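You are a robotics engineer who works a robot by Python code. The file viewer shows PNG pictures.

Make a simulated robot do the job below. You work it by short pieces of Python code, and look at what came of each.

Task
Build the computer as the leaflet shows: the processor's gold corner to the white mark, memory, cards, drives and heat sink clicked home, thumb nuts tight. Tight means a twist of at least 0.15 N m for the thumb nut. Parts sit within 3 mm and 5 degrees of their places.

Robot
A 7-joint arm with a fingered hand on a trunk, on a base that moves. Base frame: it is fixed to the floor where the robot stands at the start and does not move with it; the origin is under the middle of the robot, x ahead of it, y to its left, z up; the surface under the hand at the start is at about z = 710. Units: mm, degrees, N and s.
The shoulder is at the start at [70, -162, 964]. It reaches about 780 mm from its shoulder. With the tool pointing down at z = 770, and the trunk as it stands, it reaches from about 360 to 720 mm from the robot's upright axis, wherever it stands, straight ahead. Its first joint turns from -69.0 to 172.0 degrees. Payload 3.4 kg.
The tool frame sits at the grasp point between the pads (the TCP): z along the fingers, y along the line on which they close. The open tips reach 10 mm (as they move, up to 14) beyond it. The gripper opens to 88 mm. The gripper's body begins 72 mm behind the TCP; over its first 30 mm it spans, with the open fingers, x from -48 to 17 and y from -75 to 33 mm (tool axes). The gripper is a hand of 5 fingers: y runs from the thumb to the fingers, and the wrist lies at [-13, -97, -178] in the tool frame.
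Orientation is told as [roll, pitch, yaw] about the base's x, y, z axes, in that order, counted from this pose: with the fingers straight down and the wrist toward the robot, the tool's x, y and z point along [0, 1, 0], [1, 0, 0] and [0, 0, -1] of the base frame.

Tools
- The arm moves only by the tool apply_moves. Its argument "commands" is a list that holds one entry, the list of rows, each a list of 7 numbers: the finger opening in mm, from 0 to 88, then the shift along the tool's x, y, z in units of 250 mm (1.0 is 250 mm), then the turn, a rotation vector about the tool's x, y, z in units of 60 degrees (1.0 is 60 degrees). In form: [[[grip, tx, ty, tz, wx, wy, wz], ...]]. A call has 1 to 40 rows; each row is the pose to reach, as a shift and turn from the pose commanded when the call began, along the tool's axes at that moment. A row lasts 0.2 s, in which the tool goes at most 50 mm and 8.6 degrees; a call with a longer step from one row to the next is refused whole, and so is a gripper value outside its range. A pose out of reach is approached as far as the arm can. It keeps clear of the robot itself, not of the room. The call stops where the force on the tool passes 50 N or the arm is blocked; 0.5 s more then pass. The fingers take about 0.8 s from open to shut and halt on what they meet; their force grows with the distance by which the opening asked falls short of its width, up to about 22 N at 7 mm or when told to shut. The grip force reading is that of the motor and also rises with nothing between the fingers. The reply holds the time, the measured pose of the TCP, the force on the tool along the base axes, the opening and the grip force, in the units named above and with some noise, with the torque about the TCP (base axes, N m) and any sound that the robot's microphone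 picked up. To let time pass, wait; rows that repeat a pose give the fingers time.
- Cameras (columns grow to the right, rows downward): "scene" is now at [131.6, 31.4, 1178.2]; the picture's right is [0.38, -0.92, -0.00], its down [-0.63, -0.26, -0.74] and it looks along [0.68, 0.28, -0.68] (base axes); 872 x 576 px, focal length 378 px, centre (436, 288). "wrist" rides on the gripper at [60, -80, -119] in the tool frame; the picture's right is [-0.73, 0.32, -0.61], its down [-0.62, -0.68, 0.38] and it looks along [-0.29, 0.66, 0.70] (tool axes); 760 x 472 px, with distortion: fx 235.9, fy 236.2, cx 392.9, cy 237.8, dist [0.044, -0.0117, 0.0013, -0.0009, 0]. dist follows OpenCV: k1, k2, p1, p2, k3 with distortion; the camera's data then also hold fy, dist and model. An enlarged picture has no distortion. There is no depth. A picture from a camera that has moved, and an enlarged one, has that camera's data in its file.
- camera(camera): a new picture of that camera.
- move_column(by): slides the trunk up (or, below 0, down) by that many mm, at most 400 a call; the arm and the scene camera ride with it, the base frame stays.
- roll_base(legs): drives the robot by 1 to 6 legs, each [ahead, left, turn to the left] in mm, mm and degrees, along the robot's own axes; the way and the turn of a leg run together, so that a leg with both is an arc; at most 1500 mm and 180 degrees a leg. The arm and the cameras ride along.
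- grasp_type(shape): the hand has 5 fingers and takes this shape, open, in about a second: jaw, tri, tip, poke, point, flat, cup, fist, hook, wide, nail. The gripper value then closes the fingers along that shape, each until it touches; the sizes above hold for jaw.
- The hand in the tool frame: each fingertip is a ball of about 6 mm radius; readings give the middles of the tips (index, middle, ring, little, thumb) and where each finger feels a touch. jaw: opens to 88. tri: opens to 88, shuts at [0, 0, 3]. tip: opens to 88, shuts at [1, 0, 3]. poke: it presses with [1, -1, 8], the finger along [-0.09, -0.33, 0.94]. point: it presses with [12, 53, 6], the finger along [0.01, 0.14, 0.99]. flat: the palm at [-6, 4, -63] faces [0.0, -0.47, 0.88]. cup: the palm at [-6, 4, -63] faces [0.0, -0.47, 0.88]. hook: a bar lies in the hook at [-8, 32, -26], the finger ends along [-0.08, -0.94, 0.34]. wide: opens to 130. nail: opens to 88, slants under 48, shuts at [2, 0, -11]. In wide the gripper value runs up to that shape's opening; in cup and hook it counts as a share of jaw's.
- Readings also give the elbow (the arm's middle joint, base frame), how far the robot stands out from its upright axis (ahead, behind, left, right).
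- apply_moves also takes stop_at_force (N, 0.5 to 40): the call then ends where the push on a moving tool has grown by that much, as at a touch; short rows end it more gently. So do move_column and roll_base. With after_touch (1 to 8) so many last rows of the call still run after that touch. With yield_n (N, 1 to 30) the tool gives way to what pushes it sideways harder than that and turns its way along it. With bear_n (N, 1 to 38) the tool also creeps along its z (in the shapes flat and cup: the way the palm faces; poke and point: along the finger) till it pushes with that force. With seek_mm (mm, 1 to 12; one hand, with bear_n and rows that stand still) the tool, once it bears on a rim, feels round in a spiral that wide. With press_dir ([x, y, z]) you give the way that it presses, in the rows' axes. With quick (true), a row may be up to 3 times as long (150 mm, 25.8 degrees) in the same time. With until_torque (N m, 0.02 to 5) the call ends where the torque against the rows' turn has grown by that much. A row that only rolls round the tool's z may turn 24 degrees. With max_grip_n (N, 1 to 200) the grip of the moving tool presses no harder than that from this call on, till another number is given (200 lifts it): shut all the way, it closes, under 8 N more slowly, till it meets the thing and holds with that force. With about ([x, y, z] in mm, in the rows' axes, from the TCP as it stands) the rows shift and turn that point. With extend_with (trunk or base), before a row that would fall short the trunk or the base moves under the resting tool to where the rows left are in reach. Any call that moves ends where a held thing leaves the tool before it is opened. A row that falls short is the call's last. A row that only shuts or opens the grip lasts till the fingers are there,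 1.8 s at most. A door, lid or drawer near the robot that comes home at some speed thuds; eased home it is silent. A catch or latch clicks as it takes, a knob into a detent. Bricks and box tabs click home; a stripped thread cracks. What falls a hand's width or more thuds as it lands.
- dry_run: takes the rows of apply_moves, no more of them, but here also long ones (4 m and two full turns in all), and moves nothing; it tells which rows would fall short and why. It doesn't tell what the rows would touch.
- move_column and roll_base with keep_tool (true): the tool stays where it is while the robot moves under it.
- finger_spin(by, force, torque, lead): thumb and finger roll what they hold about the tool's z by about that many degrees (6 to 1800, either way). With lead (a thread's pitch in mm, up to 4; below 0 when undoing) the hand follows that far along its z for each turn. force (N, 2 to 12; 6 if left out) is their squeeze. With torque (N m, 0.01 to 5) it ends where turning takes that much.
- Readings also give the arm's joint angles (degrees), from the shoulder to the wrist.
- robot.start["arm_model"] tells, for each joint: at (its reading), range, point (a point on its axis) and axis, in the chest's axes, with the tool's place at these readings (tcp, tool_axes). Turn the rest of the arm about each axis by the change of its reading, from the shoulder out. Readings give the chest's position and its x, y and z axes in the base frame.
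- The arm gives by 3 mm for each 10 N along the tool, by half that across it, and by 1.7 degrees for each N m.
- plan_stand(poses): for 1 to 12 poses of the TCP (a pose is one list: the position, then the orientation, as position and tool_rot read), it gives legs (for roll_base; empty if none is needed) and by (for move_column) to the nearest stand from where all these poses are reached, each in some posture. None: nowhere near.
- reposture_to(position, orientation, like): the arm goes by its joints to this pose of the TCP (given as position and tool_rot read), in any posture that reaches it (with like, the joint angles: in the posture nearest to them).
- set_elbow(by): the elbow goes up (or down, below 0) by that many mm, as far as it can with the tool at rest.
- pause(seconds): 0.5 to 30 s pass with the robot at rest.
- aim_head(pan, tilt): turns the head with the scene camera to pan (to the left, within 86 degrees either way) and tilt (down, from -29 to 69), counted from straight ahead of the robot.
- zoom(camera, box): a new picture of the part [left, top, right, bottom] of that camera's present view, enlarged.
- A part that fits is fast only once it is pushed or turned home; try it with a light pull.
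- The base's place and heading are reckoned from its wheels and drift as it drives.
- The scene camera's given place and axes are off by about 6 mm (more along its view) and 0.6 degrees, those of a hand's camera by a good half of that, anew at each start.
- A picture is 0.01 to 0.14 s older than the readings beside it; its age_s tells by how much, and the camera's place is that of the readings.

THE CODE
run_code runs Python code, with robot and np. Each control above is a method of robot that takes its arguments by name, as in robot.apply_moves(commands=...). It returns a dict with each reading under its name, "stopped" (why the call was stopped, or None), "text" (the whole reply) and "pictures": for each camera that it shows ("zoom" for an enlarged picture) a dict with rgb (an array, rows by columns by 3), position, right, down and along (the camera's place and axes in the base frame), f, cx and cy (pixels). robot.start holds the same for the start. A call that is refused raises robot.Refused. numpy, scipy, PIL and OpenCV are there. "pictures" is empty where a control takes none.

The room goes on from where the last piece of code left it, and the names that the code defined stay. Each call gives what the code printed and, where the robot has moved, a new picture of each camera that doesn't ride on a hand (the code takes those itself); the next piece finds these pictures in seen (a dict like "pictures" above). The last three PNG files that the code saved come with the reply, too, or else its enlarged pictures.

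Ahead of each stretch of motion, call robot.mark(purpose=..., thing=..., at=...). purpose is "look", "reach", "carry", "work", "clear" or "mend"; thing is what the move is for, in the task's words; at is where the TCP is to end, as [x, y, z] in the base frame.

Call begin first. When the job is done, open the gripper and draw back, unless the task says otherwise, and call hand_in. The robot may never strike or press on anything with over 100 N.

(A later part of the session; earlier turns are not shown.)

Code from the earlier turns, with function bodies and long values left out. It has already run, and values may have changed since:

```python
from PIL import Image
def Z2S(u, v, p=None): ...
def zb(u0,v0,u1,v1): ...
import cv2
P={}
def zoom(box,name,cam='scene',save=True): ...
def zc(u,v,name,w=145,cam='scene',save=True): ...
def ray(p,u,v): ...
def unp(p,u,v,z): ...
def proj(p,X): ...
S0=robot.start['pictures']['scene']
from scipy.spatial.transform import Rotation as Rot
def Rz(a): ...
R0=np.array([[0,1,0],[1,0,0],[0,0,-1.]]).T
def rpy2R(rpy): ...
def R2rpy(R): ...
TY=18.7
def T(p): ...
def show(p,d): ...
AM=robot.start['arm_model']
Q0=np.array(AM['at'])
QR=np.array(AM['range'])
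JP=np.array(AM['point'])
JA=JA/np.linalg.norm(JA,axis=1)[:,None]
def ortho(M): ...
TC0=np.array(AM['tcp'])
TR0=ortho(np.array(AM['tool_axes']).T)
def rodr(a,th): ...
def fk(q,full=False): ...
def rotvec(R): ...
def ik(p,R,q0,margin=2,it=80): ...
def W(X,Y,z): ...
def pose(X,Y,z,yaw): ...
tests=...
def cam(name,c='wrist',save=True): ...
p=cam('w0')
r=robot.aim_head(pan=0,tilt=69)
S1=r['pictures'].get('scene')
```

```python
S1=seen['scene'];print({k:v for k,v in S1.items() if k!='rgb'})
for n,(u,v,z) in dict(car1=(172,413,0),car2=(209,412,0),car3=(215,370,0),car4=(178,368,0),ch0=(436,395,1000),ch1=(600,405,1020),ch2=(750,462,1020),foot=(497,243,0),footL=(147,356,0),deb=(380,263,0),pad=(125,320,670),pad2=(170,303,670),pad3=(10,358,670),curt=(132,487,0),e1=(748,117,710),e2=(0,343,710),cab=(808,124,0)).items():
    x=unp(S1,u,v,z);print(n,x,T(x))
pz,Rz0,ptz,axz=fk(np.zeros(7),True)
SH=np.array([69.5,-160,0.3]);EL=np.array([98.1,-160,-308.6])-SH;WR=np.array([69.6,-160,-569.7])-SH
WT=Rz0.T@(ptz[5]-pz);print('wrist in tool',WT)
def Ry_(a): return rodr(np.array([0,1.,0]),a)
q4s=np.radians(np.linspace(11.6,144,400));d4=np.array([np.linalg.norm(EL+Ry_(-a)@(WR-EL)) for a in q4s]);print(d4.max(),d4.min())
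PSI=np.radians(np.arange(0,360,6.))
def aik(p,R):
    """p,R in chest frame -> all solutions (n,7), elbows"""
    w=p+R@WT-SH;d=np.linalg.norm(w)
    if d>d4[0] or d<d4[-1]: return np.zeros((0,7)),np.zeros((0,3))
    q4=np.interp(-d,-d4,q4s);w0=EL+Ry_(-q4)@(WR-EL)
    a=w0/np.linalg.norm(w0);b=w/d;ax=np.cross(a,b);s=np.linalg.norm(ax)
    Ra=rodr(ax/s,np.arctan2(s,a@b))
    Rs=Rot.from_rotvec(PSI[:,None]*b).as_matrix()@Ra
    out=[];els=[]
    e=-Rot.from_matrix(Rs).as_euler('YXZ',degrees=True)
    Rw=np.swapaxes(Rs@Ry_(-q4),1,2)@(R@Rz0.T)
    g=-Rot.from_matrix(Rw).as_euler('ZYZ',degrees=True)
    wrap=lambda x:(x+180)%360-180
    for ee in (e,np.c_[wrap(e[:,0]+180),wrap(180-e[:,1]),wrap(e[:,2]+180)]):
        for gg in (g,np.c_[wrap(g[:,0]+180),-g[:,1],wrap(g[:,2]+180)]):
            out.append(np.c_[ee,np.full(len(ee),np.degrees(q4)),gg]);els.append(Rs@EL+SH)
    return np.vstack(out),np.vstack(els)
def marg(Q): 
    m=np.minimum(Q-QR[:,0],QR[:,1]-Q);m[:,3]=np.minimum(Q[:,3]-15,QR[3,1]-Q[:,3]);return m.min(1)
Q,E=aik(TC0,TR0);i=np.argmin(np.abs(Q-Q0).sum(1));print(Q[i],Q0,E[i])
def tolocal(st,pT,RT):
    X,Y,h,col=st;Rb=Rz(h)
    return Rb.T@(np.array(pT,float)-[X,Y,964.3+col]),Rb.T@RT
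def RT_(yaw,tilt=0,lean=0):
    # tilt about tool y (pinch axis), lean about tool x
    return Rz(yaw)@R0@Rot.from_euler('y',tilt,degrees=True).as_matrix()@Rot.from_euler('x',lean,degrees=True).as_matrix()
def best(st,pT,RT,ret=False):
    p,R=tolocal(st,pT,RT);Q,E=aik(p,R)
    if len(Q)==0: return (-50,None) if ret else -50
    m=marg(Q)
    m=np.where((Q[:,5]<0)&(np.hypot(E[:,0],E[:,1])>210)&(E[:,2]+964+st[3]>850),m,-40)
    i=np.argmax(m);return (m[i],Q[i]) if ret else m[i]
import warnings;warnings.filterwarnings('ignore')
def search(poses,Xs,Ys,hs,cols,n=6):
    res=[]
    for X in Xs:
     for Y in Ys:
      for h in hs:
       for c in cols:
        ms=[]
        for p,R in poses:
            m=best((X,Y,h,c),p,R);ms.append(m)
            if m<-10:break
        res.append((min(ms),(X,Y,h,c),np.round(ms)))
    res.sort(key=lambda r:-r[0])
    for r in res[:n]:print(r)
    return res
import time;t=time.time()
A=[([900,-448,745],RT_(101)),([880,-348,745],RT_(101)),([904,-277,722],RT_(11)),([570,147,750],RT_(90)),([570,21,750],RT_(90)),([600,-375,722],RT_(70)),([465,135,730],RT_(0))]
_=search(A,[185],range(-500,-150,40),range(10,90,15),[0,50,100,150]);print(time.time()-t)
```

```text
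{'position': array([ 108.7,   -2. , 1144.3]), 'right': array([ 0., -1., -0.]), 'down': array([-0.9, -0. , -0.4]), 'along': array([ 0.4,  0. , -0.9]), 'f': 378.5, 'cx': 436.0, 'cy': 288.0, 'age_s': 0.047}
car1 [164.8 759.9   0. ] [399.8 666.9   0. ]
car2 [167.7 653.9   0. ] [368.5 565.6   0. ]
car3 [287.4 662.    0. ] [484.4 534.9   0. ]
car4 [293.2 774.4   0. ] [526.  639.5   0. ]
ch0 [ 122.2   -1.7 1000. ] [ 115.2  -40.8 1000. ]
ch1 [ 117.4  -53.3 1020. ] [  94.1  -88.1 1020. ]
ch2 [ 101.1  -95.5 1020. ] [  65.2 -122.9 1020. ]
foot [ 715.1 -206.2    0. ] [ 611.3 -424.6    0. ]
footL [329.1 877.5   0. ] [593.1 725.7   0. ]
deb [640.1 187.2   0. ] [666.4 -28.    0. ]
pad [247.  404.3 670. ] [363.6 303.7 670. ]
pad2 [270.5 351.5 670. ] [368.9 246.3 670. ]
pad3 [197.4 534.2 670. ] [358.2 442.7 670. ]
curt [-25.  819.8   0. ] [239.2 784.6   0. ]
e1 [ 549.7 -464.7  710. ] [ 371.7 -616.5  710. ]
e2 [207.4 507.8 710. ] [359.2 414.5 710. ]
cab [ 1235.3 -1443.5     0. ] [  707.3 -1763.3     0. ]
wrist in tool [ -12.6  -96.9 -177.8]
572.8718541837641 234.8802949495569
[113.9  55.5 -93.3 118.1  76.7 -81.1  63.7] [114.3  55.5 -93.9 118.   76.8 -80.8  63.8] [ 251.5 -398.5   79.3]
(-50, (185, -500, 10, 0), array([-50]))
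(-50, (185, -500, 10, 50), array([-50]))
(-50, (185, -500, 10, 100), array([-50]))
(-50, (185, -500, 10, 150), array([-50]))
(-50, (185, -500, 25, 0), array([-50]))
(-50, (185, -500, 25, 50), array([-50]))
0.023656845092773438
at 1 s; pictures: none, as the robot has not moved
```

```python
for tl in (0,-10,-15,-20):
    print('tilt',tl)
    A=[([900,-448,745],RT_(101,tl)),([880,-348,745],RT_(101,tl)),([904,-277,722],RT_(11)),([570,147,750],RT_(90,tl)),([570,21,750],RT_(90,tl)),([600,-375,722],RT_(70)),([465,135,730],RT_(0))]
    _=search(A,[200],range(-500,-150,40),range(10,90,15),[0,50,100,150],3)
print('single')
for tl in (0,-10,-15,-20):
    _=search([([900,-448,745],RT_(101,tl))],[200],range(-600,-150,40),range(10,90,15),[0,50,100,150],2)
```

```text
tilt 0
(-50, (200, -500, 10, 0), array([-50]))
(-50, (200, -500, 10, 50), array([-50]))
(-50, (200, -500, 10, 100), array([-50]))
tilt -10
(np.float64(4.98205618954529), (200, -420, 70, 100), array([11., 21., 41., 42., 35.,  8.,  5.]))
(np.float64(4.618208888556524), (200, -380, 70, 50), array([ 5., 22., 46., 36., 28.,  5.,  5.]))
(np.float64(4.544149285935703), (200, -460, 85, 100), array([ 5., 23., 48., 42., 35., 10.,  6.]))
tilt -15
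(np.float64(6.626993175547867), (200, -420, 70, 150), array([16., 31., 49., 43., 34., 16.,  7.]))
(np.float64(6.520739264926291), (200, -380, 70, 100), array([11., 24., 51., 35., 29., 11.,  7.]))
(np.float64(6.177793781291914), (200, -340, 55, 100), array([11., 27., 41., 37., 29., 11.,  6.]))
tilt -20
(np.float64(8.914123994931458), (200, -460, 85, 150), array([16., 23., 53., 42., 30., 17.,  9.]))
(np.float64(8.006298703559395), (200, -380, 70, 150), array([16., 26., 53., 36., 27., 18.,  8.]))
(np.float64(7.721289263478454), (200, -300, 55, 50), array([12., 26., 34., 29., 18.,  9.,  8.]))
single
(np.float64(8.516711967037736), (200, -600, 70, 50), array([9.]))
(np.float64(8.073184268935634), (200, -600, 70, 0), array([8.]))
(np.float64(26.491216936290492), (200, -600, 70, 100), array([26.]))
(np.float64(25.795716622127472), (200, -600, 55, 50), array([26.]))
(np.float64(33.37249624309068), (200, -600, 55, 100), array([33.]))
(np.float64(32.66279196311683), (200, -600, 55, 50), array([33.]))
(np.float64(39.90930312772407), (200, -600, 55, 100), array([40.]))
(np.float64(38.07632052096697), (200, -600, 55, 50), array([38.]))
at 1 s; pictures: none, as the robot has not moved
```

```python
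# ---- vision helpers (world frame = table frame) ----
CAL={'scene':np.zeros(6),'wrist':np.zeros(6)}
STANDS={0:np.array([0,0,-TY])};CUR=0;ZT=710.
VIEWS={}
def nomR(p): return ortho(np.c_[p['right'],p['down'],p['along']])
def mkview(name,camn,pics,stand=None):
    v=dict(name=name,cam=camn,stand=CUR if stand is None else stand,pos=np.mean([p['position'] for p in pics],0),R=ortho(np.mean([nomR(p) for p in pics],0)),pics=pics,d=np.zeros(6))
    VIEWS[name]=v;return v
def vpose(v,cal=None,st=None,d=None):
    c=(CAL[v['cam']] if cal is None else cal)+(v['d'] if d is None else d)
    s=STANDS[v['stand']] if st is None else st
    C=v['pos']+v['R']@c[:3];R=v['R']@Rot.from_rotvec(np.radians(c[3:])).as_matrix()
    B=Rz(s[2]);return B@C+[s[0],s[1],0],B@R
def vn(v,X,pose=None):
    C,R=vpose(v) if pose is None else pose
    x=(np.asarray(X,float)-C)@R;z=np.where(x[...,2:]>1,x[...,2:],np.nan);return x[...,:2]/z
def n2px(p,n):
    if p.get('dist') is not None:
        k1,k2,p1,p2,k3=p['dist'];x,y=n[...,0],n[...,1];r2=x*x+y*y;r2c=np.where(r2<4.5,r2,np.nan);k=1+k1*r2c+k2*r2*r2
        return np.stack([(x*k+2*p1*x*y+p2*(r2+2*x*x))*p['f']+p['cx']+.5,(y*k+p1*(r2+2*y*y)+2*p2*x*y)*p['fy']+p['cy']+.5],-1)
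    return n*p['f']+[p['cx'],p['cy']]
def px2n(p,uv): return (np.asarray(uv,float)-[p['cx'],p['cy']])/p['f']
def sample(v,X):
    n=vn(v,X);out=np.zeros(n.shape[:-1]+(3,),np.uint8);m=np.zeros(n.shape[:-1],bool)
    for p in sorted(v['pics'],key=lambda p:p['f']):
        uv=np.nan_to_num(n2px(p,n)-.5,nan=-9).astype(np.float32);h,w=p['rgb'].shape[:2]
        ok=(uv[...,0]>=1)&(uv[...,0]<=w-2)&(uv[...,1]>=1)&(uv[...,1]<=h-2)
        if not ok.any(): continue
        im=cv2.remap(np.ascontiguousarray(p['rgb']),uv[...,0],uv[...,1],cv2.INTER_LINEAR)
        out[ok]=im[ok];m|=ok
    return out,m
def orthoimg(v,X0,X1,Y0,Y1,z,res):
    xs=X1-res*(np.arange(int(round((X1-X0)/res)))+.5);ys=Y1-res*(np.arange(int(round((Y1-Y0)/res)))+.5)
    G=np.stack(np.broadcast_arrays(xs[:,None],ys[None,:],z),-1);return sample(v,G)
def tiles(name,camn,k=3,region=None):
    Wd,H=(872,576) if camn=='scene' else (760,472)
    pics=[robot.camera(camera=camn)['pictures'][camn]]
    x0,y0,x1,y1=region or (0,0,Wd,H);w=Wd/k;h=H/k
    nx=max(1,int(np.ceil((x1-x0)/w*1.05-.06)));ny=max(1,int(np.ceil((y1-y0)/h*1.05-.06)))
    for a in np.linspace(x0,x1-w,nx):
        for b in np.linspace(y0,y1-h,ny):
            a=min(max(a,0),Wd-w);b=min(max(b,0),H-h)
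            pics.append(robot.zoom(camera=camn,box=[int(a),int(b),int(a+w),int(b+h)])['pictures']['zoom'])
    return mkview(name,camn,pics)
def save(im,name): Image.fromarray(im).save(name+'.png')
vS0=mkview('S0','scene',[S0]+[P[k] for k in('z1','a','b','c','b1','b2','b3','r1','r2','r3','l1','l2','l3')])
t=time.time()
vS1=tiles('S1','scene',4,(0,0,760,360));vW0=tiles('W0','wrist',4,(0,0,480,380));print(time.time()-t,len(vS1['pics']),len(vW0['pics']))
print([ (np.round(p['position'],1).tolist(),p['along'].tolist()) for p in vS1['pics'][:3]+vW0['pics'][:3]], vW0['pics'][1]['rgb'].shape,vW0['pics'][1].keys())
for i,v in enumerate((vS0,vS1,vW0)):
    save(orthoimg(v,350,1000,-650,450,710,1.)[0],'o%d'%i)
```

```text
Traceback (most recent call last):
  File "code14", line 47, in <module>
    vS0=mkview('S0','scene',[S0]+[P[k] for k in('z1','a','b','c','b1','b2','b3','r1','r2','r3','l1','l2','l3')])
                                  ~^^^
KeyError: 'z1'
at 1 s; pictures: none, as the robot has not moved
```

```python
vS0=mkview('S0','scene',[S0]+[P[k] for k in('b1','b2','b3','r1','r2','r3','l1','l2','l3')])
t=time.time()
vS1=tiles('S1','scene',4,(0,0,760,360));vW0=tiles('W0','wrist',4,(0,0,480,380));print(time.time()-t,len(vS1['pics']),len(vW0['pics']))
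print([ (np.round(p['position'],1).tolist(),p['along'].tolist()) for p in vS1['pics'][:3]+vW0['pics'][:3]], vW0['pics'][1]['rgb'].shape,vW0['pics'][1].keys())
for i,v in enumerate((vS0,vS1,vW0)):
    save(orthoimg(v,350,1000,-650,450,710,1.)[0],'o%d'%i)
```

```text
40.79225540161133 13 13
[([108.7, -2.0, 1144.3], [0.3606, 0.0022, -0.9327]), ([108.7, -2.0, 1144.3], [0.3606, 0.0022, -0.9327]), ([108.7, -2.0, 1144.3], [0.3606, 0.0022, -0.9327]), ([408.0, -113.0, 1028.5], [0.6569, -0.2871, -0.6972]), ([408.0, -113.0, 1028.5], [0.6569, -0.2871, -0.6972]), ([408.0, -113.0, 1028.5], [0.6569, -0.2871, -0.6972])] (473, 760, 3) dict_keys(['position', 'right', 'down', 'along', 'f', 'cx', 'cy', 'age_s', 'rgb'])
at 1 s; pictures: o0.png, o1.png, o2.png
```

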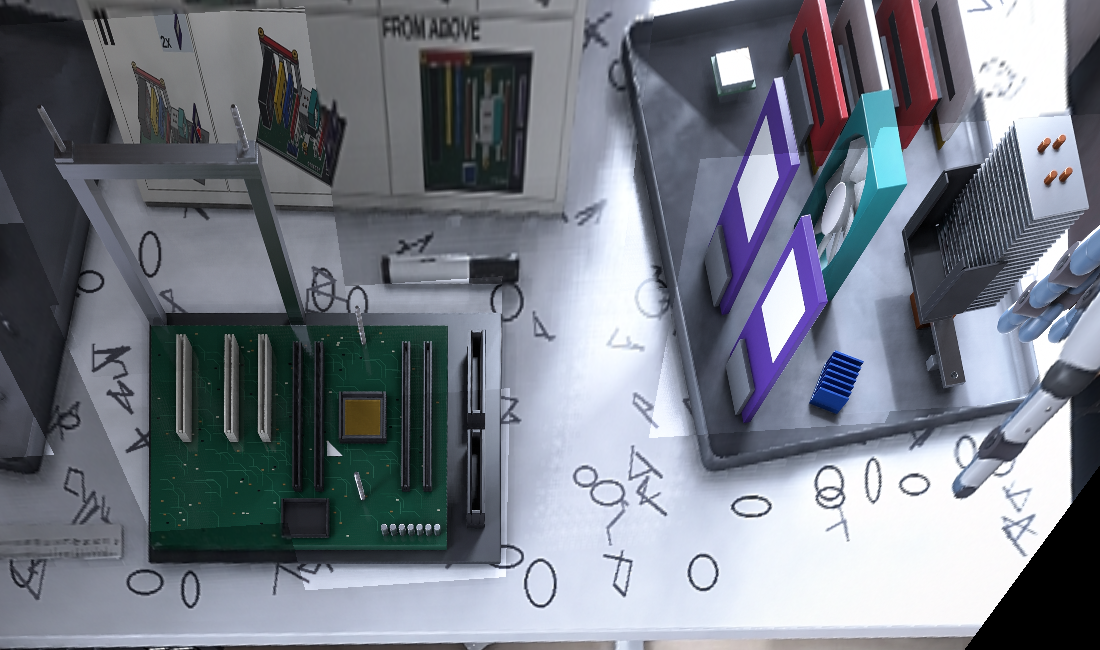

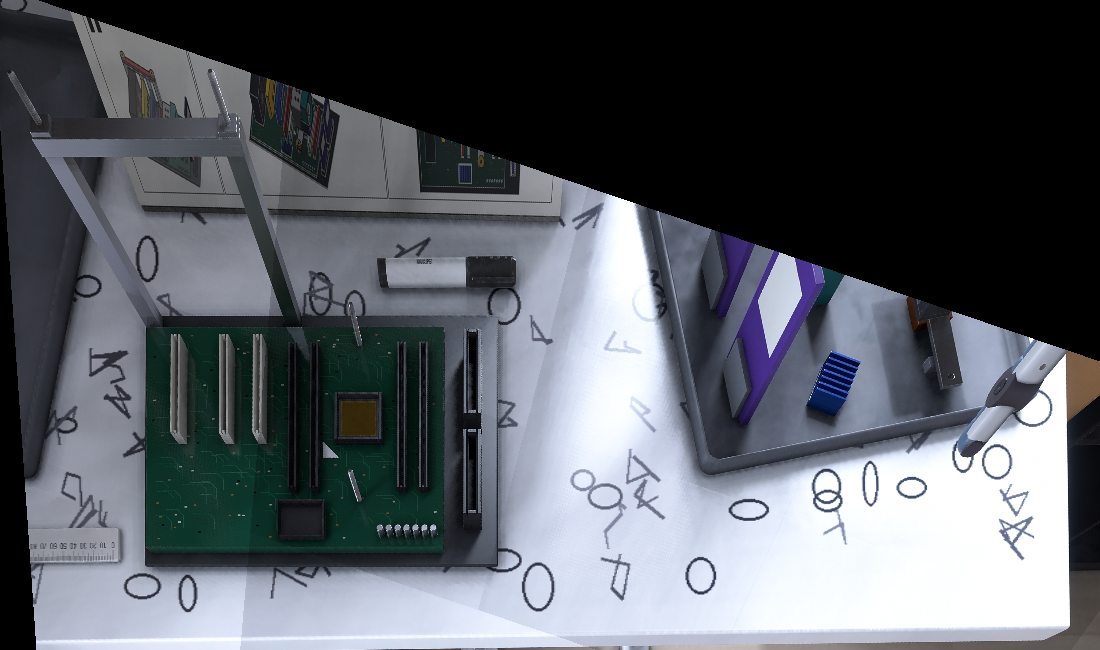

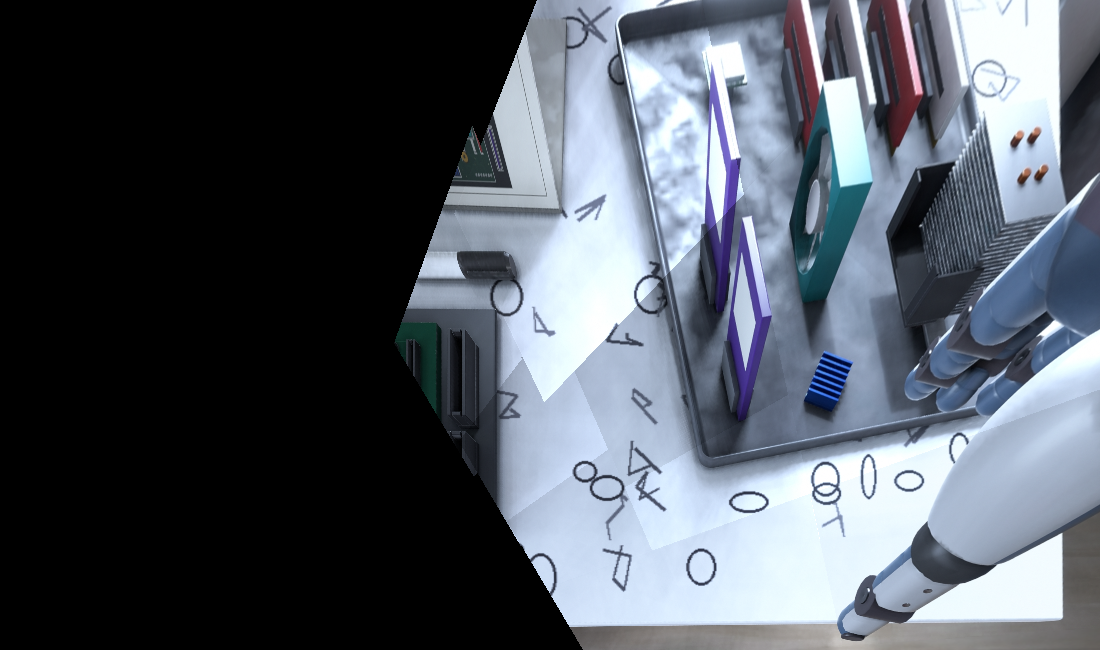

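```python
LM={};OBS=[]   # landmark: dict(X=[x,y,z],plane,tmpl,half,res)
PLANES={'table':710.}
def prep(im,m,res,s1=0.6,s2=5.):
    g=np.log(im.astype(np.float32).mean(2)+12);mf=m.astype(np.float32)
    a=cv2.GaussianBlur(g*mf,(0,0),max(s1/res,.6))/(cv2.GaussianBlur(mf,(0,0),max(s1/res,.6))+1e-6)
    b=cv2.GaussianBlur(g*mf,(0,0),s2/res)/(cv2.GaussianBlur(mf,(0,0),s2/res)+1e-6)
    return (a-b)*mf
LP={'table':(0.4,0.6,5.),'board':(0.15,0.3,2.)}
def patch(v,X,half,plane):
    res,s1,s2=LP[plane];n=int(round(half/res));g=res*np.arange(n,-n-1,-1)
    G=np.stack(np.broadcast_arrays(X[0]+g[:,None],X[1]+g[None,:],X[2]),-1);im,m=sample(v,G)
    return prep(im,m,res,s1,s2),m
def addlm(v,x,y,half=20,plane='table'):
    X=np.array([x,y,PLANES[plane]]);a,m=patch(v,X,half,plane)
    if not m.all(): return None
    k=len(LM);LM[k]=dict(X=X,plane=plane,half=half,ref=v['name'],n=vn(v,X))
    OBS.append((v['name'],k,vn(v,X),1.));return k
def onplane(v,n,z):
    C,R=vpose(v);d=R@np.r_[n,1];return C+d*(z-C[2])/d[2]
def match(v,search=12,thr=0.72,verbose=True,planes=('table','board')):
    global OBS
    OBS=[o for o in OBS if not(o[0]==v['name'] and LM[o[1]].get('ref')!=v['name'] and LM[o[1]]['plane'] in planes)]
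    out=[]
    for k,L in LM.items():
        if L['plane'] not in planes or L['ref']==v['name']: continue
        z=PLANES[L['plane']];res=LP[L['plane']][0];X=np.r_[L['X'][:2],z]
        n=vn(v,X)
        if not np.isfinite(n).all() or np.abs(n).max()>1.9: continue
        vr=VIEWS[L['ref']];tm,_=patch(vr,onplane(vr,L['n'],z),L['half'],L['plane'])
        a,m=patch(v,X,L['half']+search,L['plane'])
        if m.mean()<0.6: continue
        c=cv2.matchTemplate(a,tm,cv2.TM_CCOEFF_NORMED);i,j=np.unravel_index(np.argmax(c),c.shape)
        if c[i,j]<thr or min(i,j)==0 or i==c.shape[0]-1 or j==c.shape[1]-1: continue
        if not m[i:i+tm.shape[0],j:j+tm.shape[1]].all(): continue
        di=.5*(c[i-1,j]-c[i+1,j])/(c[i-1,j]-2*c[i,j]+c[i+1,j]);dj=.5*(c[i,j-1]-c[i,j+1])/(c[i,j-1]-2*c[i,j]+c[i,j+1])
        o=-res*np.array([i+di-(c.shape[0]-1)/2,j+dj-(c.shape[1]-1)/2])
        OBS.append((v['name'],k,vn(v,X+np.r_[o,0]),1.));out.append(np.r_[k,o,c[i,j]])
    out=np.array(out)
    if verbose: print(v['name'],'matched',len(out),('median',np.median(out[:,1:3],0),'sd',out[:,1:3].std(0)) if len(out) else '')
    return out
from scipy.sparse import lil_matrix
VSIG={'scene':np.array([.3,.3,.3,.12,.12,.06]),'wrist':np.array([.3,.3,.3,.08,.08,.08])}
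CSIG={'scene':np.array([4,4,6,.4,.4,.4]),'wrist':np.array([2.5,2.5,3.5,.25,.25,.25])}
ZPRI={'table':(710.,3.),'board':(720.,5.)}
def ba(verbose=True):
    vs=sorted({o[0] for o in OBS});ls=sorted({o[1] for o in OBS});ss=sorted({VIEWS[v]['stand'] for v in vs}-{0});pl=list(PLANES)
    idx={};x0=[];pri=[];sig=[]
    def add(k,val,p,s):
        idx[k]=np.arange(len(x0),len(x0)+len(val));x0.extend(val);pri.extend(p);sig.extend(s)
    for c in CAL: add(c,CAL[c],np.zeros(6),CSIG[c])
    for s in ss: add(('s',s),STANDS[s],STANDS[s],[50,50,5])
    for p in pl: add(('p',p),[PLANES[p]],[ZPRI[p][0]],[ZPRI[p][1]])
    for v in vs: add(('v',v),VIEWS[v]['d'],np.zeros(6),VSIG[VIEWS[v]['cam']])
    for l in ls:
        nn=3 if LM[l]['plane'] is None else 2
        add(('l',l),LM[l]['X'][:nn],LM[l]['X'][:nn],[100]*nn)
    x=np.array(x0,float);pri=np.array(pri,float);sig=np.array(sig,float)
    byv={v:[o for o in OBS if o[0]==v] for v in vs}
    li={v:np.array([np.r_[idx[('l',o[1])],idx[('p',LM[o[1]]['plane'])] if LM[o[1]]['plane'] else []].astype(int) for o in byv[v]]) for v in vs}
    no={v:np.array([o[2] for o in byv[v]]) for v in vs};wt={v:np.array([o[3] for o in byv[v]]) for v in vs}
    def rv(v,c,s,d,X):
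        V=VIEWS[v];C,R=vpose(V,c,s,d);y=(X-C)@R;r=np.linalg.norm(y,axis=1,keepdims=True)
        u=np.c_[no[v],np.ones(len(X))];u/=np.linalg.norm(u,axis=1,keepdims=True)
        return (y-u*r)/(0.06+r*2.5e-4)*wt[v][:,None]
    for it in range(7):
        H=np.diag(1/sig**2);g=(pri-x)/sig**2;rep={}
        for v in vs:
            V=VIEWS[v];c=x[idx[V['cam']]];d=x[idx[('v',v)]];s=x[idx[('s',V['stand'])]] if V['stand'] else STANDS[0];X=x[li[v]]
            r=rv(v,c,s,d,X);J=np.zeros((len(X),3,len(x)));e=1e-3
            for a in range(6):
                col=(rv(v,c+e*np.eye(6)[a],s,d,X)-r)/e;J[:,:,idx[V['cam']][a]]=col;J[:,:,idx[('v',v)][a]]=col
            for a in range(3):
                if V['stand']: J[:,:,idx[('s',V['stand'])][a]]=(rv(v,c,s+e*np.eye(3)[a],d,X)-r)/e
                J[np.arange(len(X)),:,li[v][:,a]]=(rv(v,c,s,d,X+e*np.eye(3)[a])-r)/e
            rn=np.linalg.norm(r,axis=1);w=1/np.sqrt(1+(rn/(2. if it>1 else 20))**2);rep[v]=rn
            J=(J*w[:,None,None]).reshape(-1,len(x));rr=(r*w[:,None]).ravel();u=np.where(np.abs(J).sum(0)>0)[0];J=J[:,u]
            H[np.ix_(u,u)]+=J.T@J;g[u]-=J.T@rr
        x=x+np.linalg.solve(H,g)
    sd=np.sqrt(np.diag(np.linalg.inv(H)))
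    for c in CAL: CAL[c]=x[idx[c]]
    for s in ss: STANDS[s]=x[idx[('s',s)]]
    for p in pl: PLANES[p]=x[idx[('p',p)]][0]
    for v in vs: VIEWS[v]['d']=x[idx[('v',v)]]
    for l in ls: LM[l]['X']=np.r_[x[idx[('l',l)]],[PLANES[LM[l]['plane']]] if LM[l]['plane'] else []]
    if verbose:
        f=lambda a:np.round(a,2).tolist()
        for c in CAL: print(c,f(CAL[c]),'sd',f(sd[idx[c]]))
        print({p:(round(PLANES[p],2),f(sd[idx[('p',p)]])) for p in pl},{s:f(STANDS[s]) for s in ss[-2:]})
        for v in (vs if verbose=='all' else [k for k in VIEWS if k in vs][-4:]): print(' ',v,len(rep[v]),'med',round(np.median(rep[v]),1),'d',f(VIEWS[v]['d']))
    return rep
for c,r in [(143,586),(188,594),(538,586),(700,575),(619,578),(598,490),(645,483),(748,510),(827,490),(870,484),(911,487),(836,528),(643,414),(622,344),(540,330),(588,216),(147,258),(108,365),(118,400),(80,497),(288,588),(1016,537),(1015,499),(613,530),(997,462)]:
    addlm(vS1,1000-r,450-c,18)
for c,r in [(990,78),(590,25)]: addlm(vW0,1000-r,450-c,18)
for v in (vS0,vS1,vW0): print(match(v,thr=.6))
_=ba()
```

```text
S0 matched 24 ('median', array([ 3.5, -2.6]), 'sd', array([1.7, 0.3]))
[[ 0.   4.1 -2.7  0.9]
 [ 1.   4.  -2.5  1. ]
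 [ 2.   3.5 -2.3  1. ]
 [ 3.   3.3 -2.3  1. ]
 [ 4.   3.4 -2.3  1. ]
 [ 5.   3.5 -2.5  1. ]
 [ 6.   3.5 -2.5  1. ]
 [ 7.   3.3 -2.5  1. ]
 [ 8.   3.3 -2.6  1. ]
 [ 9.   3.2 -2.7  1. ]
 [10.   3.1 -2.8  1. ]
 [11.   3.1 -2.5  1. ]
 [12.   3.6 -2.7  0.8]
 [13.   3.7 -2.9  0.9]
 [14.   4.3 -2.5  0.9]
 [15.   4.1 -2.7  0.9]
 [16.   4.6 -2.8  1. ]
 [17.   4.5 -2.8  1. ]
 [18.   4.3 -2.7  1. ]
 [19.   4.2 -2.8  1. ]
 [20.   3.9 -2.4  0.9]
 [22.   3.  -2.8  0.9]
 [23.   3.4 -2.4  1. ]
 [26.  -4.7 -1.3  0.7]]
S1 matched 0 
[]
W0 matched 14 ('median', array([ 8.1, -1.4]), 'sd', array([0.7, 1.7]))
[[ 3.   8.7 -0.6  1. ]
 [ 4.   8.9 -1.6  1. ]
 [ 5.   8.5 -2.   1. ]
 [ 6.   8.1 -1.5  1. ]
 [ 7.   7.7 -0.1  1. ]
 [ 8.   7.3  1.1  1. ]
 [ 9.   7.   1.8  1. ]
 [10.   6.8  2.6  1. ]
 [11.   7.4  1.5  1. ]
 [12.   8.1 -1.4  0.9]
 [13.   7.7 -2.1  0.9]
 [14.   8.4 -2.5  1. ]
 [15.   8.4 -2.4  1. ]
 [23.   8.8 -1.9  1. ]]
scene [-3.57, -3.92, -0.74, 0.08, -0.18, 0.23] sd [1.7, 1.13, 1.43, 0.11, 0.14, 0.15]
wrist [1.2, -2.03, -5.6, -0.19, -0.02, -0.06] sd [2.18, 1.37, 1.93, 0.14, 0.15, 0.16]
{'table': (np.float64(708.09), [2.51])} {}
  S0 24 med 0.2 d [0.01, 0.03, -0.11, 0.01, 0.01, 0.01]
  S1 25 med 0.1 d [-0.03, -0.06, 0.11, 0.0, -0.03, -0.01]
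  W0 16 med 0.3 d [0.02, -0.03, -0.04, -0.02, -0.0, -0.01]
at 1 s; pictures: none, as the robot has not moved
```

```python
from PIL import ImageDraw
def look(v,X,name,k=6,show=True):
    """new zoom picture of view v (must be the present view) centred on world point X"""
    p0=v['pics'][0];u=n2px(p0,vn(v,X));Wd,H=p0['rgb'].shape[1::-1];w=Wd/k;h=H/k
    a=min(max(u[0]-w/2,0),Wd-w);b=min(max(u[1]-h/2,0),H-h)
    p=robot.zoom(camera=v['cam'],box=[int(a),int(b),int(a+w),int(b+h)])['pictures']['zoom'];v['pics'].append(p);p['view']=v['name'];P[name]=p
    if show: save(p['rgb'],name)
    return p
for k in ('b1','b2','b3','r1','r2','r3','l1','l2','l3'): P[k]['view']='S0'
def wray(name,u,v_):
    p=P[name];C,R=vpose(VIEWS[p['view']]);d=R@np.r_[px2n(p,(u,v_)),1];return C,d/np.linalg.norm(d)
def at(name,u,v_,z):
    C,d=wray(name,u,v_);return C+d*(z-C[2])/d[2]
def tri(*obs):
    A=np.zeros((3,3));b=np.zeros(3);rs=[wray(*o) for o in obs]
    for C,d in rs: M=np.eye(3)-np.outer(d,d);A+=M;b+=M@C
    X=np.linalg.solve(A,b);return np.r_[X,max(np.linalg.norm(np.cross(X-C,d)) for C,d in rs)]
def wp(name,X): p=P[name];return n2px(p,vn(VIEWS[p['view']],X))
_=look(vW0,[904,-277,722],'wc',12);_=look(vW0,[600,-375,722],'wh',8);_=look(vW0,[830,-380,750],'wm',6)
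```

```text
at 1 s; pictures: wc.png, wh.png, wm.png
```

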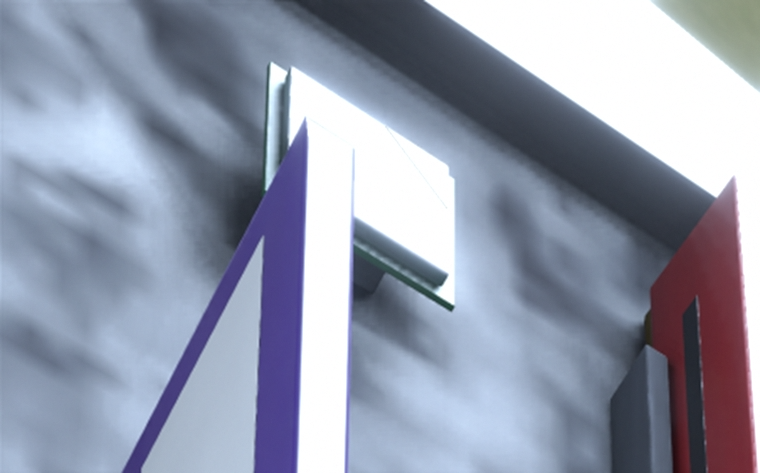

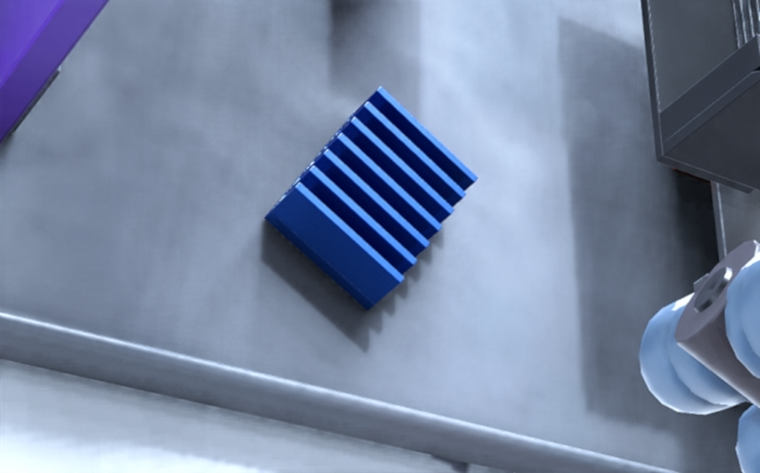

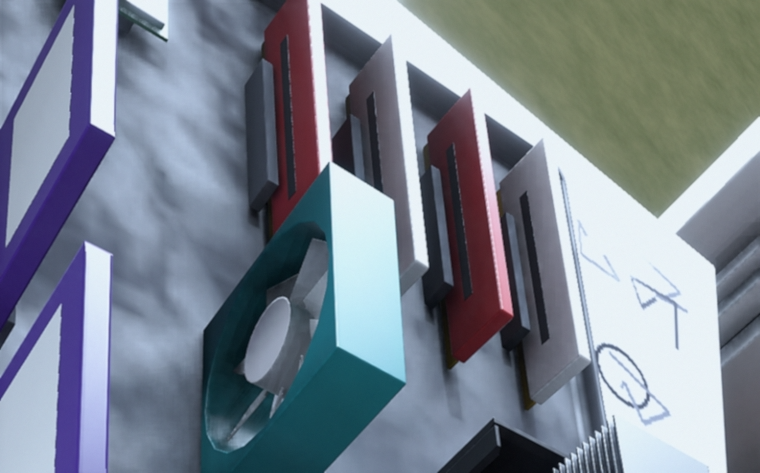

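```python
print('cpu sub FL',tri(('r1',162,205),('wc',271,63)),'NR',tri(('r1',294,250),('wc',454,306)))
print('cpu lid FL',tri(('r1',171,201),('wc',292,67)),'FR',tri(('r1',251,196),('wc',448,165)),'NR',tri(('r1',286,238),('wc',447,272)))
print('hs bot NL',tri(('r2',560,510),('wh',265,219)),'NR',tri(('r2',677,542),('wh',368,310)),'top FL',tri(('r2',583,383),('wh',380,87)),'FR',tri(('r2',699,414),('wh',478,178)),'NR',tri(('r2',699,505),('wh',403,278)),'NL',tri(('r2',578,472),('wh',297,185)))
print('fan FL',tri(('r1',582,269),('wm',330,163)),'FR',tri(('r1',657,266),('wm',393,197)),'NR',tri(('r1',796,412),('wm',405,382)),'NL',tri(('r1',716,417),('wm',336,346)))
print('m3 FL',tri(('r1',586,101),('wm',470,90)),'NR',tri(('r1',794,283),('wm',513,316)),'m4FL',tri(('r1',684,97),('wm',543,139)),'m2FL',tri(('r1',481,110),('wm',390,37)))
print('drive NR',tri(('r1',467,368),('wm',116,135)),'NL',tri(('r1',446,371),('wm',91,123)),'d2 FL',tri(('r1',515,456),('wm',85,242)))
_=look(vS1,[470,135,720],'s1a',6);_=look(vS1,[570,84,720],'s1b',6);_=look(vW0,[700,-480,770],'wcool',5)
```

```text
cpu sub FL [ 926.8 -250.   723.6    0. ] NR [ 897.8 -293.8  723.1    0.2]
cpu lid FL [ 927.9 -253.4  724.8    0. ] FR [ 931.4 -284.2  726.2    0.2] NR [ 899.  -290.   727.2    0. ]
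hs bot NL [ 596.5 -351.9  714.2    0. ] NR [ 586.1 -379.7  714.     0.1] top FL [ 633.1 -365.9  729.     0.1] FR [ 622.7 -394.   728.5    0. ] NR [ 587.7 -380.4  727.5    0.1] NL [ 598.  -352.2  727.7    0.1]
fan FL [ 777.2 -338.6  791.5    0.2] FR [ 775.4 -359.9  795.3    0.5] NR [ 700.4 -374.6  793.1    0. ] NL [ 695.8 -350.4  793.5    0.2]
m3 FL [ 969.4 -413.7  749.     0.5] NR [ 843.9 -445.7  748.     0. ] m4FL [ 980.5 -455.7  746.9    0.4] m2FL [ 962.9 -372.7  747.6    0.4]
drive NR [ 687.9 -272.2  813.3    0.2] NL [ 685.9 -265.8  813.4    0.2] d2 FL [ 646.6 -273.5  812.9    0.2]
at 1 s; pictures: s1a.png, s1b.png, wcool.png
```

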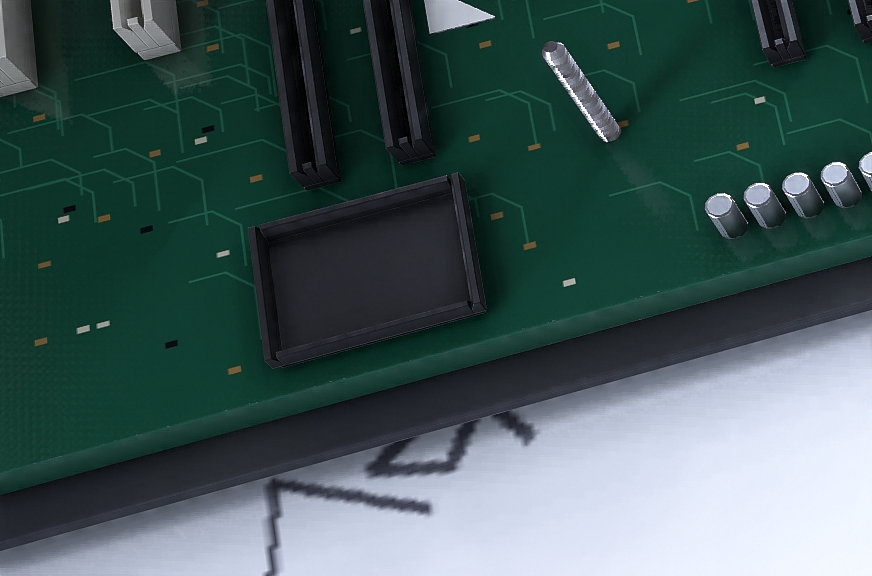

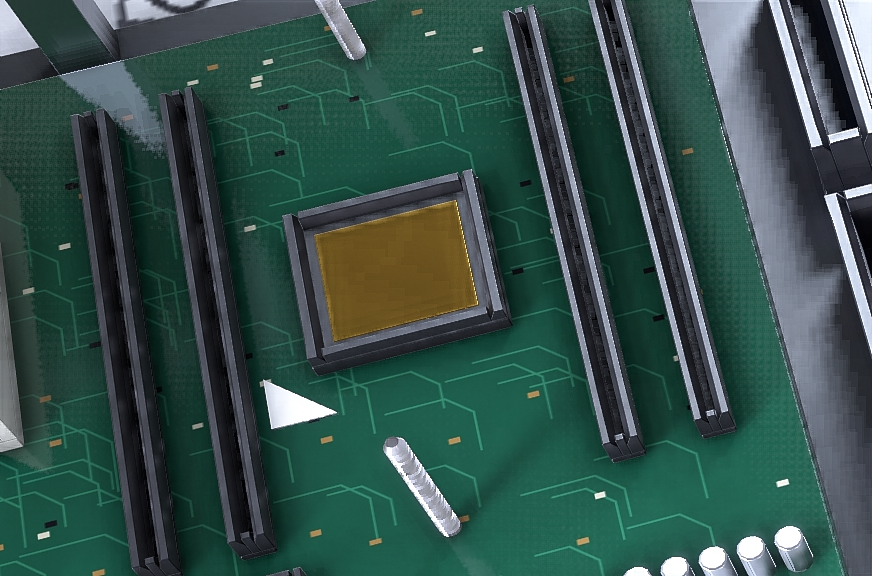

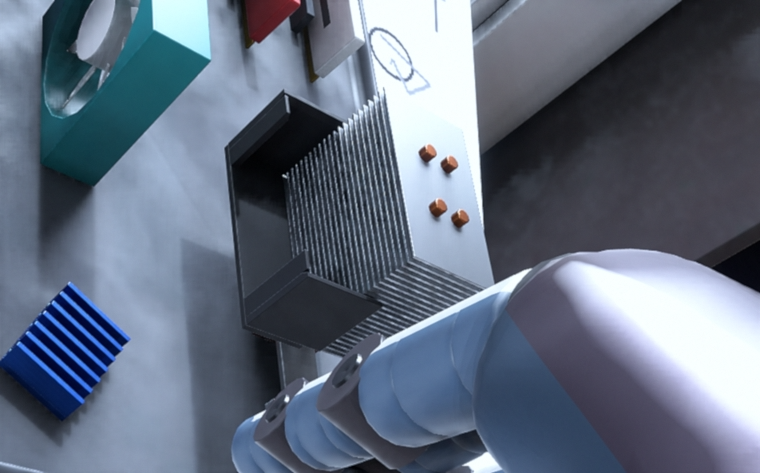

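```python
for k in ('s1a','s1b'): pass
print(at('s1a',250,228,724),at('s1a',459,173,724),at('s1a',481,305,724),at('s1a',266,359,724))
cands={'hsA':([610,-373,725],RT_(-20)),'hsB':([610,-373,725],RT_(70)),'hsA2':([473,145,732],RT_(90)),'hsB2':([473,145,732],RT_(0)),
'cpuA':([912,-272,725],RT_(-79)),'cpuA2':([573,88,728],RT_(90)),'cpuB':([912,-272,725],RT_(11)),'cpuB2':([573,88,728],RT_(180)),
'm4':([916,-472,745],RT_(101,-15)),'m1':([890,-345,745],RT_(101,-15)),'s1':([573,151,750],RT_(90,-15)),'s4':([573,25,750],RT_(90,-15)),'m4up':([916,-472,850],RT_(101,-15))}
print(list(cands))
for st in [(200,-380,70,100),(200,-420,70,100),(200,-420,70,150),(200,-420,60,100),(200,-380,55,100),(210,-400,60,100),(210,-420,60,120),(210,-440,66,120),(210,-400,50,120)]:
    print(st,[int(best(st,*v)) for v in cands.values()])
```

```text
[497.3 171.  724. ] [497.  124.8 724. ] [460.2 125.  724. ] [461.6 171.3 724. ]
['hsA', 'hsB', 'hsA2', 'hsB2', 'cpuA', 'cpuA2', 'cpuB', 'cpuB2', 'm4', 'm1', 's1', 's4', 'm4up']
(200, -380, 70, 100) [-50, 11, 38, 6, 12, 44, 48, -50, -50, 25, 36, 29, 0]
(200, -420, 70, 100) [-50, 9, 40, 4, -50, 45, 41, -50, 6, 24, 38, 31, 8]
(200, -420, 70, 150) [5, 16, 46, -50, -50, 48, 46, -50, -50, 30, 42, 34, 9]
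(200, -420, 60, 100) [-50, 8, 33, -50, -50, 45, 38, -50, 13, 31, 35, 33, 12]
(200, -380, 55, 100) [-50, 9, 34, 0, -50, 44, 39, -50, 2, 29, 36, 30, 8]
(210, -400, 60, 100) [-50, 7, 37, -50, -50, 44, 38, -50, 14, 31, 38, 30, 11]
(210, -420, 60, 120) [0, 9, 32, -50, -50, 45, 38, -50, 16, 32, 33, 32, 15]
(210, -440, 66, 120) [1, 9, 37, -50, -50, 46, 40, -50, 17, 34, 33, 33, 15]
(210, -400, 50, 120) [-4, 10, 20, -50, -50, 37, 38, -50, 15, 33, 21, 34, 14]
at 1 s; pictures: none, as the robot has not moved
```

```python
A=[([916,-472,745],RT_(101,-12)),([912,-272,725],RT_(-79,0)),([610,-373,725],RT_(70,0)),([473,148,732],RT_(0,0)),([573,88,728],RT_(90)),([890,-345,745],RT_(101,-12)),([573,151,750],RT_(90,-12)),([573,25,750],RT_(90,-12))]
for X in (215,230,245):
    _=search(A,[X],range(-460,-260,25),range(40,90,8),[80,120,160,200],3)
print()
A[2]=([610,-373,725],RT_(-20,0));A[3]=([473,148,732],RT_(90,0))
for X in (215,230,245):
    _=search(A,[X],range(-460,-260,25),range(40,90,8),[80,120,160,200],3)
```

```text
(np.float64(4.789302047648533), (215, -385, 64, 80), array([ 7., 14.,  5.,  5., 41., 22., 38., 30.]))
(np.float64(4.3972097003973545), (215, -410, 72, 80), array([ 6., 14.,  5.,  4., 44., 28., 37., 31.]))
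(np.float64(4.302458098173673), (215, -435, 80, 80), array([ 5., 13.,  6.,  4., 43., 27., 37., 30.]))
(np.float64(5.319545235227565), (230, -360, 64, 120), array([ 5., 22., 10.,  6., 42., 22., 37., 30.]))
(np.float64(5.2826668261487555), (230, -435, 80, 120), array([ 9., 15.,  9.,  5., 45., 25., 39., 31.]))
(np.float64(5.2463944152940485), (230, -385, 72, 120), array([ 5., 22., 10.,  6., 45., 23., 37., 29.]))
(np.float64(6.542888973279275), (245, -385, 72, 160), array([ 8., 22., 14.,  7., 46., 22., 38., 29.]))
(np.float64(6.329965324759357), (245, -360, 64, 160), array([ 8., 23., 14.,  6., 44., 27., 39., 29.]))
(np.float64(5.871840157810652), (245, -435, 80, 120), array([14., 20.,  6.,  6., 43., 22., 39., 31.]))

(-50, (215, -460, 40, 80), array([ 19., -50.]))
(-50, (215, -460, 40, 120), array([ 16., -50.]))
(-50, (215, -460, 40, 160), array([-50]))
(-50, (230, -460, 40, 80), array([ 23., -50.]))
(-50, (230, -460, 40, 120), array([ 24., -50.]))
(-50, (230, -460, 40, 160), array([ 18., -50.]))
(np.float64(3.4856571377021055), (245, -460, 88, 160), array([ 8., 14.,  3., 46., 49., 18., 43., 34.]))
(np.float64(3.317053000972237), (245, -460, 80, 160), array([13.,  9.,  3., 44., 49., 25., 41., 35.]))
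(np.float64(2.725504527030239), (245, -435, 80, 160), array([11., 18.,  3., 43., 48., 23., 41., 33.]))
at 1 s; pictures: none, as the robot has not moved
```

```python
for c in (0,40,80):
    st=(-1.3,-1.8,-18.7,c)
    for p,R in [([610,-373,725],RT_(-20)),([610,-373,790],RT_(-20)),([520,-150,850],RT_(35)),([479,148,732],RT_(90)),([479,148,790],RT_(90))]:
        print(c,best(st,p,R,True))
def rows_for(pc,Rc,ways):
    out=[]
    for p,R,g in ways:
        out.append([float(g)]+list(Rc.T@(p-pc)/250)+list(np.degrees(rotvec(Rc.T@R))/60))
    return out
pc=np.array([489.6,-171,909.7]);Rc=R0
ways=[(W(610,-373,770),Rz(TY)@RT_(-20),60),(W(610,-373,722),Rz(TY)@RT_(-20),60),(W(600,-373,770),Rz(TY)@RT_(-20),60),(W(480,-250,800),Rz(TY)@RT_(10),60),(W(479,148,790),Rz(TY)@RT_(90),60),(W(479,148,732),Rz(TY)@RT_(90),60)]
print(robot.dry_run(commands=[rows_for(pc,Rc,ways)])['text'])
```

```text
0 (np.float64(36.374248669004366), array([  91.6,   23.8, -110.1,   53.6,   78.6,  -44.6,   41.9]))
0 (np.float64(30.848030216241654), array([  98.9,   24.6, -110.3,   55.5,   83.7,  -50.2,   39.2]))
0 (np.float64(36.30695446481587), array([ 110.6,   26.1, -108.2,   91.2,  102.7,  -44.7,    9.7]))
0 (np.float64(4.422619164452637), array([ 81.6, -18.6, -89.7,  55.1, 105.6, -58.6, -42.1]))
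0 (np.float64(4.804632366305494), array([ 91.1, -18.2, -91. ,  56.6, 114.6, -59.6, -40.4]))
40 (np.float64(35.014266744597556), array([  86.8,   22.3, -109.9,   50. ,   76.5,  -41. ,   42.2]))
40 (np.float64(34.22425121008846), array([  94.5,   24.3, -110.2,   54.9,   80.3,  -46.8,   41.2]))
40 (np.float64(37.917370024275215), array([ 106. ,   26.4, -109.1,   92.4,   96.7,  -41.5,   12.4]))
40 (np.float64(3.5586274779444373), array([ 76.9, -19.4, -91.6,  52. , 104.1, -56.3, -45.6]))
40 (np.float64(4.63122899975783), array([ 83.7, -18.4, -88.7,  56. , 106.5, -59.7, -41. ]))
80 (np.float64(29.120320573754668), array([  83.7,   19. , -115.8,   44.1,   81. ,  -34.8,   41.4]))
80 (np.float64(36.94785627545659), array([  89.8,   23.3, -110.1,   52.5,   77.7,  -43.3,   42.2]))
80 (np.float64(37.710127248227515), array([  96.9,   27.4, -103.5,   92.5,   87. ,  -43.3,   14.5]))
80 (np.float64(1.9992005005597804), array([ 69.7, -21. , -88.4,  46.7,  97.7, -57. , -49.9]))
80 (np.float64(4.0215902031551956), array([ 79. , -19. , -90.8,  53.6, 104.7, -57.3, -43.9]))
every row is in reach
fingertips at the last pose, as now bent (base frame): [[384.0, 339.0, 731.0], [397.0, 345.0, 730.0], [410.0, 349.0, 733.0], [423.0, 351.0, 749.0], [420.0, 247.0, 732.0]]
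at 1 s; pictures: scene
```

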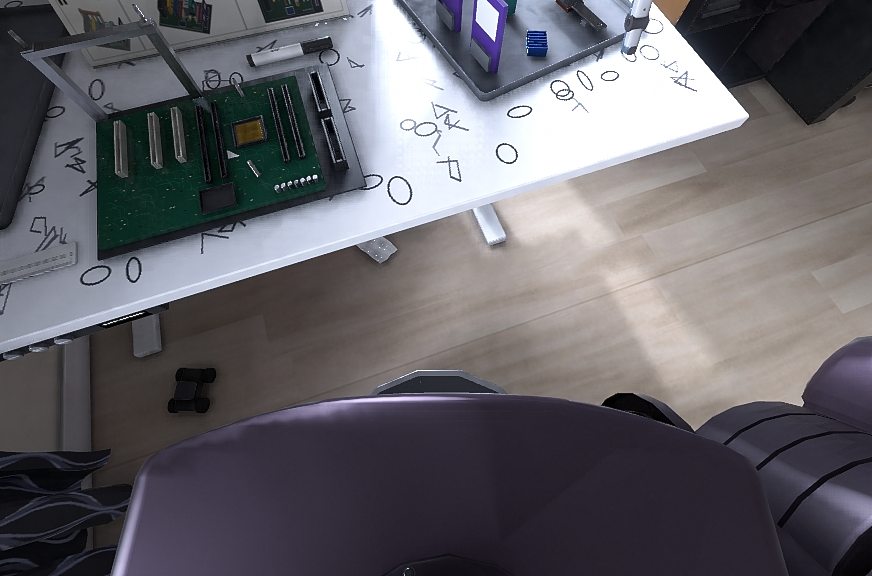

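```python
LAST={};GRIP=88.
def upd(r,quiet=False):
    global LAST
    if 'position' in r: LAST=r
    if not quiet:
        p,R=here();e=R2rpy(R)
        extra=[l for l in r['text'].split('\n') if l.split(':')[0] not in('time_s','position','tool_rot','wrist_force','wrist_torque','width','finger_force','shape','fingertips','joint angles','elbow','trunk travel left (down, up)','robot x, y, heading','stands out','chest position','chest axes','head pan, tilt')]
        B=Rz(STANDS[CUR][2])
        print('t%.1f'%r['time_s'],'p',p,'rpy',e,'F',B@np.array(r['wrist_force']),'M',np.round(B@np.array(r['wrist_torque']),2).tolist(),'w',r['width'],'gf',r['finger_force'],'q',np.round(r['joint angles']).astype(int).tolist(),'|',' ; '.join(extra))
    return r
def o2w(p,R=None):
    s=STANDS[CUR];B=Rz(s[2]);return B@np.array(p,float)+[s[0],s[1],0],(None if R is None else B@R)
def w2o(p,R=None):
    s=STANDS[CUR];B=Rz(-s[2]);return B@(np.array(p,float)-[s[0],s[1],0]),(None if R is None else B@R)
def here(): return o2w(LAST['position'],rpy2R(LAST['tool_rot']))
def tips(): p,R=here();return p+np.array(LAST['fingertips'])@R.T
def mark(purpose,thing,p): robot.mark(purpose=purpose,thing=thing,at=[float(x) for x in np.round(w2o(p)[0],1)])
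def slerp(Ra,Rb,t): return Ra@Rot.from_rotvec(t*rotvec(Ra.T@Rb)).as_matrix()
def path(ways,vmax=44,wmax=7.8,blend=45,v0=14,vend=8,start=None):
    p0,Rr=here() if start is None else start
    K=[(p0,Rr,GRIP)]
    for w in ways: K.append((np.array(w[0],float),K[-1][1] if len(w)<2 or w[1] is None else w[1],K[-1][2] if len(w)<3 else w[2]))
    L=[max(np.linalg.norm(b[0]-a[0]),np.degrees(np.linalg.norm(rotvec(a[1].T@b[1])))*vmax/wmax,1e-3) for a,b in zip(K,K[1:])]
    mix=lambda a,b,t:(a[0]+t*(b[0]-a[0]),slerp(a[1],b[1],t),a[2]+t*(b[2]-a[2]))
    D=[K[0]];cur=K[0]
    for i in range(1,len(K)):
        if i<len(K)-1:
            b=min(blend,.45*L[i-1],.45*L[i]);A=mix(K[i-1],K[i],1-b/L[i-1]);Bq=mix(K[i],K[i+1],b/L[i])
        else: A=K[i]
        D+=[mix(cur,A,t) for t in np.linspace(0,1,30)[1:]]
        if i<len(K)-1:
            D+=[mix(mix(A,K[i],t),mix(K[i],Bq,t),t) for t in np.linspace(0,1,16)[1:]];cur=Bq
    ds=np.array([max(np.linalg.norm(b[0]-a[0]),np.degrees(np.linalg.norm(rotvec(a[1].T@b[1])))*vmax/wmax,1e-6) for a,b in zip(D,D[1:])]);s=np.r_[0,np.cumsum(ds)]
    sm=(s[1:]+s[:-1])/2;vv=np.minimum(vmax,np.minimum(np.sqrt(v0**2+2*14*sm),np.sqrt(vend**2+2*10*(s[-1]-sm))));tt=np.r_[0,np.cumsum(ds/vv)]
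    n=max(1,int(np.ceil(tt[-1])));out=[]
    for t in np.linspace(0,tt[-1],n+1)[1:]:
        i=min(np.searchsorted(tt,t,side='right')-1,len(D)-2);out.append(mix(D[i],D[i+1],min(1,(t-tt[i])/(tt[i+1]-tt[i]))))
    return out
def go(ways,dry=False,kw={},**pk):
    global GRIP
    pts=path(ways,**pk);p,R=here();rows=rows_for(p,R,pts);rows=[[float(x) for x in r] for r in rows]
    if dry:
        print(len(rows),'rows:',robot.dry_run(commands=[rows[-40:]])['text'].split('\nfingertips')[0]);return
    assert len(rows)<=40,len(rows)
    r=robot.apply_moves(commands=[rows],**kw);GRIP=rows[-1][0];return upd(r)
def rel(steps,grip=None,**kw):
    """steps: list of world shifts (cumulative), optional rotvec(deg, world) as 4..6"""
    global GRIP
    p,R=here();rows=[]
    for i,s in enumerate(steps):
        s=np.r_[s,np.zeros(6)][:6];g=GRIP if grip is None else (grip[i] if hasattr(grip,'__len__') else grip)
        rows.append([float(g)]+[float(x) for x in R.T@s[:3]/250]+[float(x) for x in R.T@s[3:]/60])
    r=robot.apply_moves(commands=[rows],**kw);GRIP=rows[-1][0];return upd(r)
def shape(s):
    global GRIP
    r=upd(robot.grasp_type(shape=s));GRIP=130. if s=='wide' else 88.;print(r['fingertips']);return r
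HS=np.array([610.3,-373.1,725.5])
upd(r if 'position' in r else robot.start,True)
mark('reach','heat sink',HS+[0,0,45])
upd(robot.aim_head(pan=14,tilt=48))
shape('tri')
go([(HS+[-40,8,95],RT_(-20.2),66),(HS+[0,0,40],RT_(-20.2),58)])
print(LAST['fingertips'])
vW=tiles('W1','wrist',3,(0,0,500,472));vS=tiles('S2','scene',3,(150,100,800,400))
match(vW);match(vS);_=ba()
_=look(vW,HS+[0,0,15],'a',3);_=look(vS,HS+[0,0,50],'b',3)
```

```text
Traceback (most recent call last):
  File "code22", line 59, in <module>
    upd(r if 'position' in r else robot.start,True)
             ^^^^^^^^^^^^^^^
TypeError: argument of type 'int' is not iterable
at 1 s; pictures: none, as the robot has not moved
```

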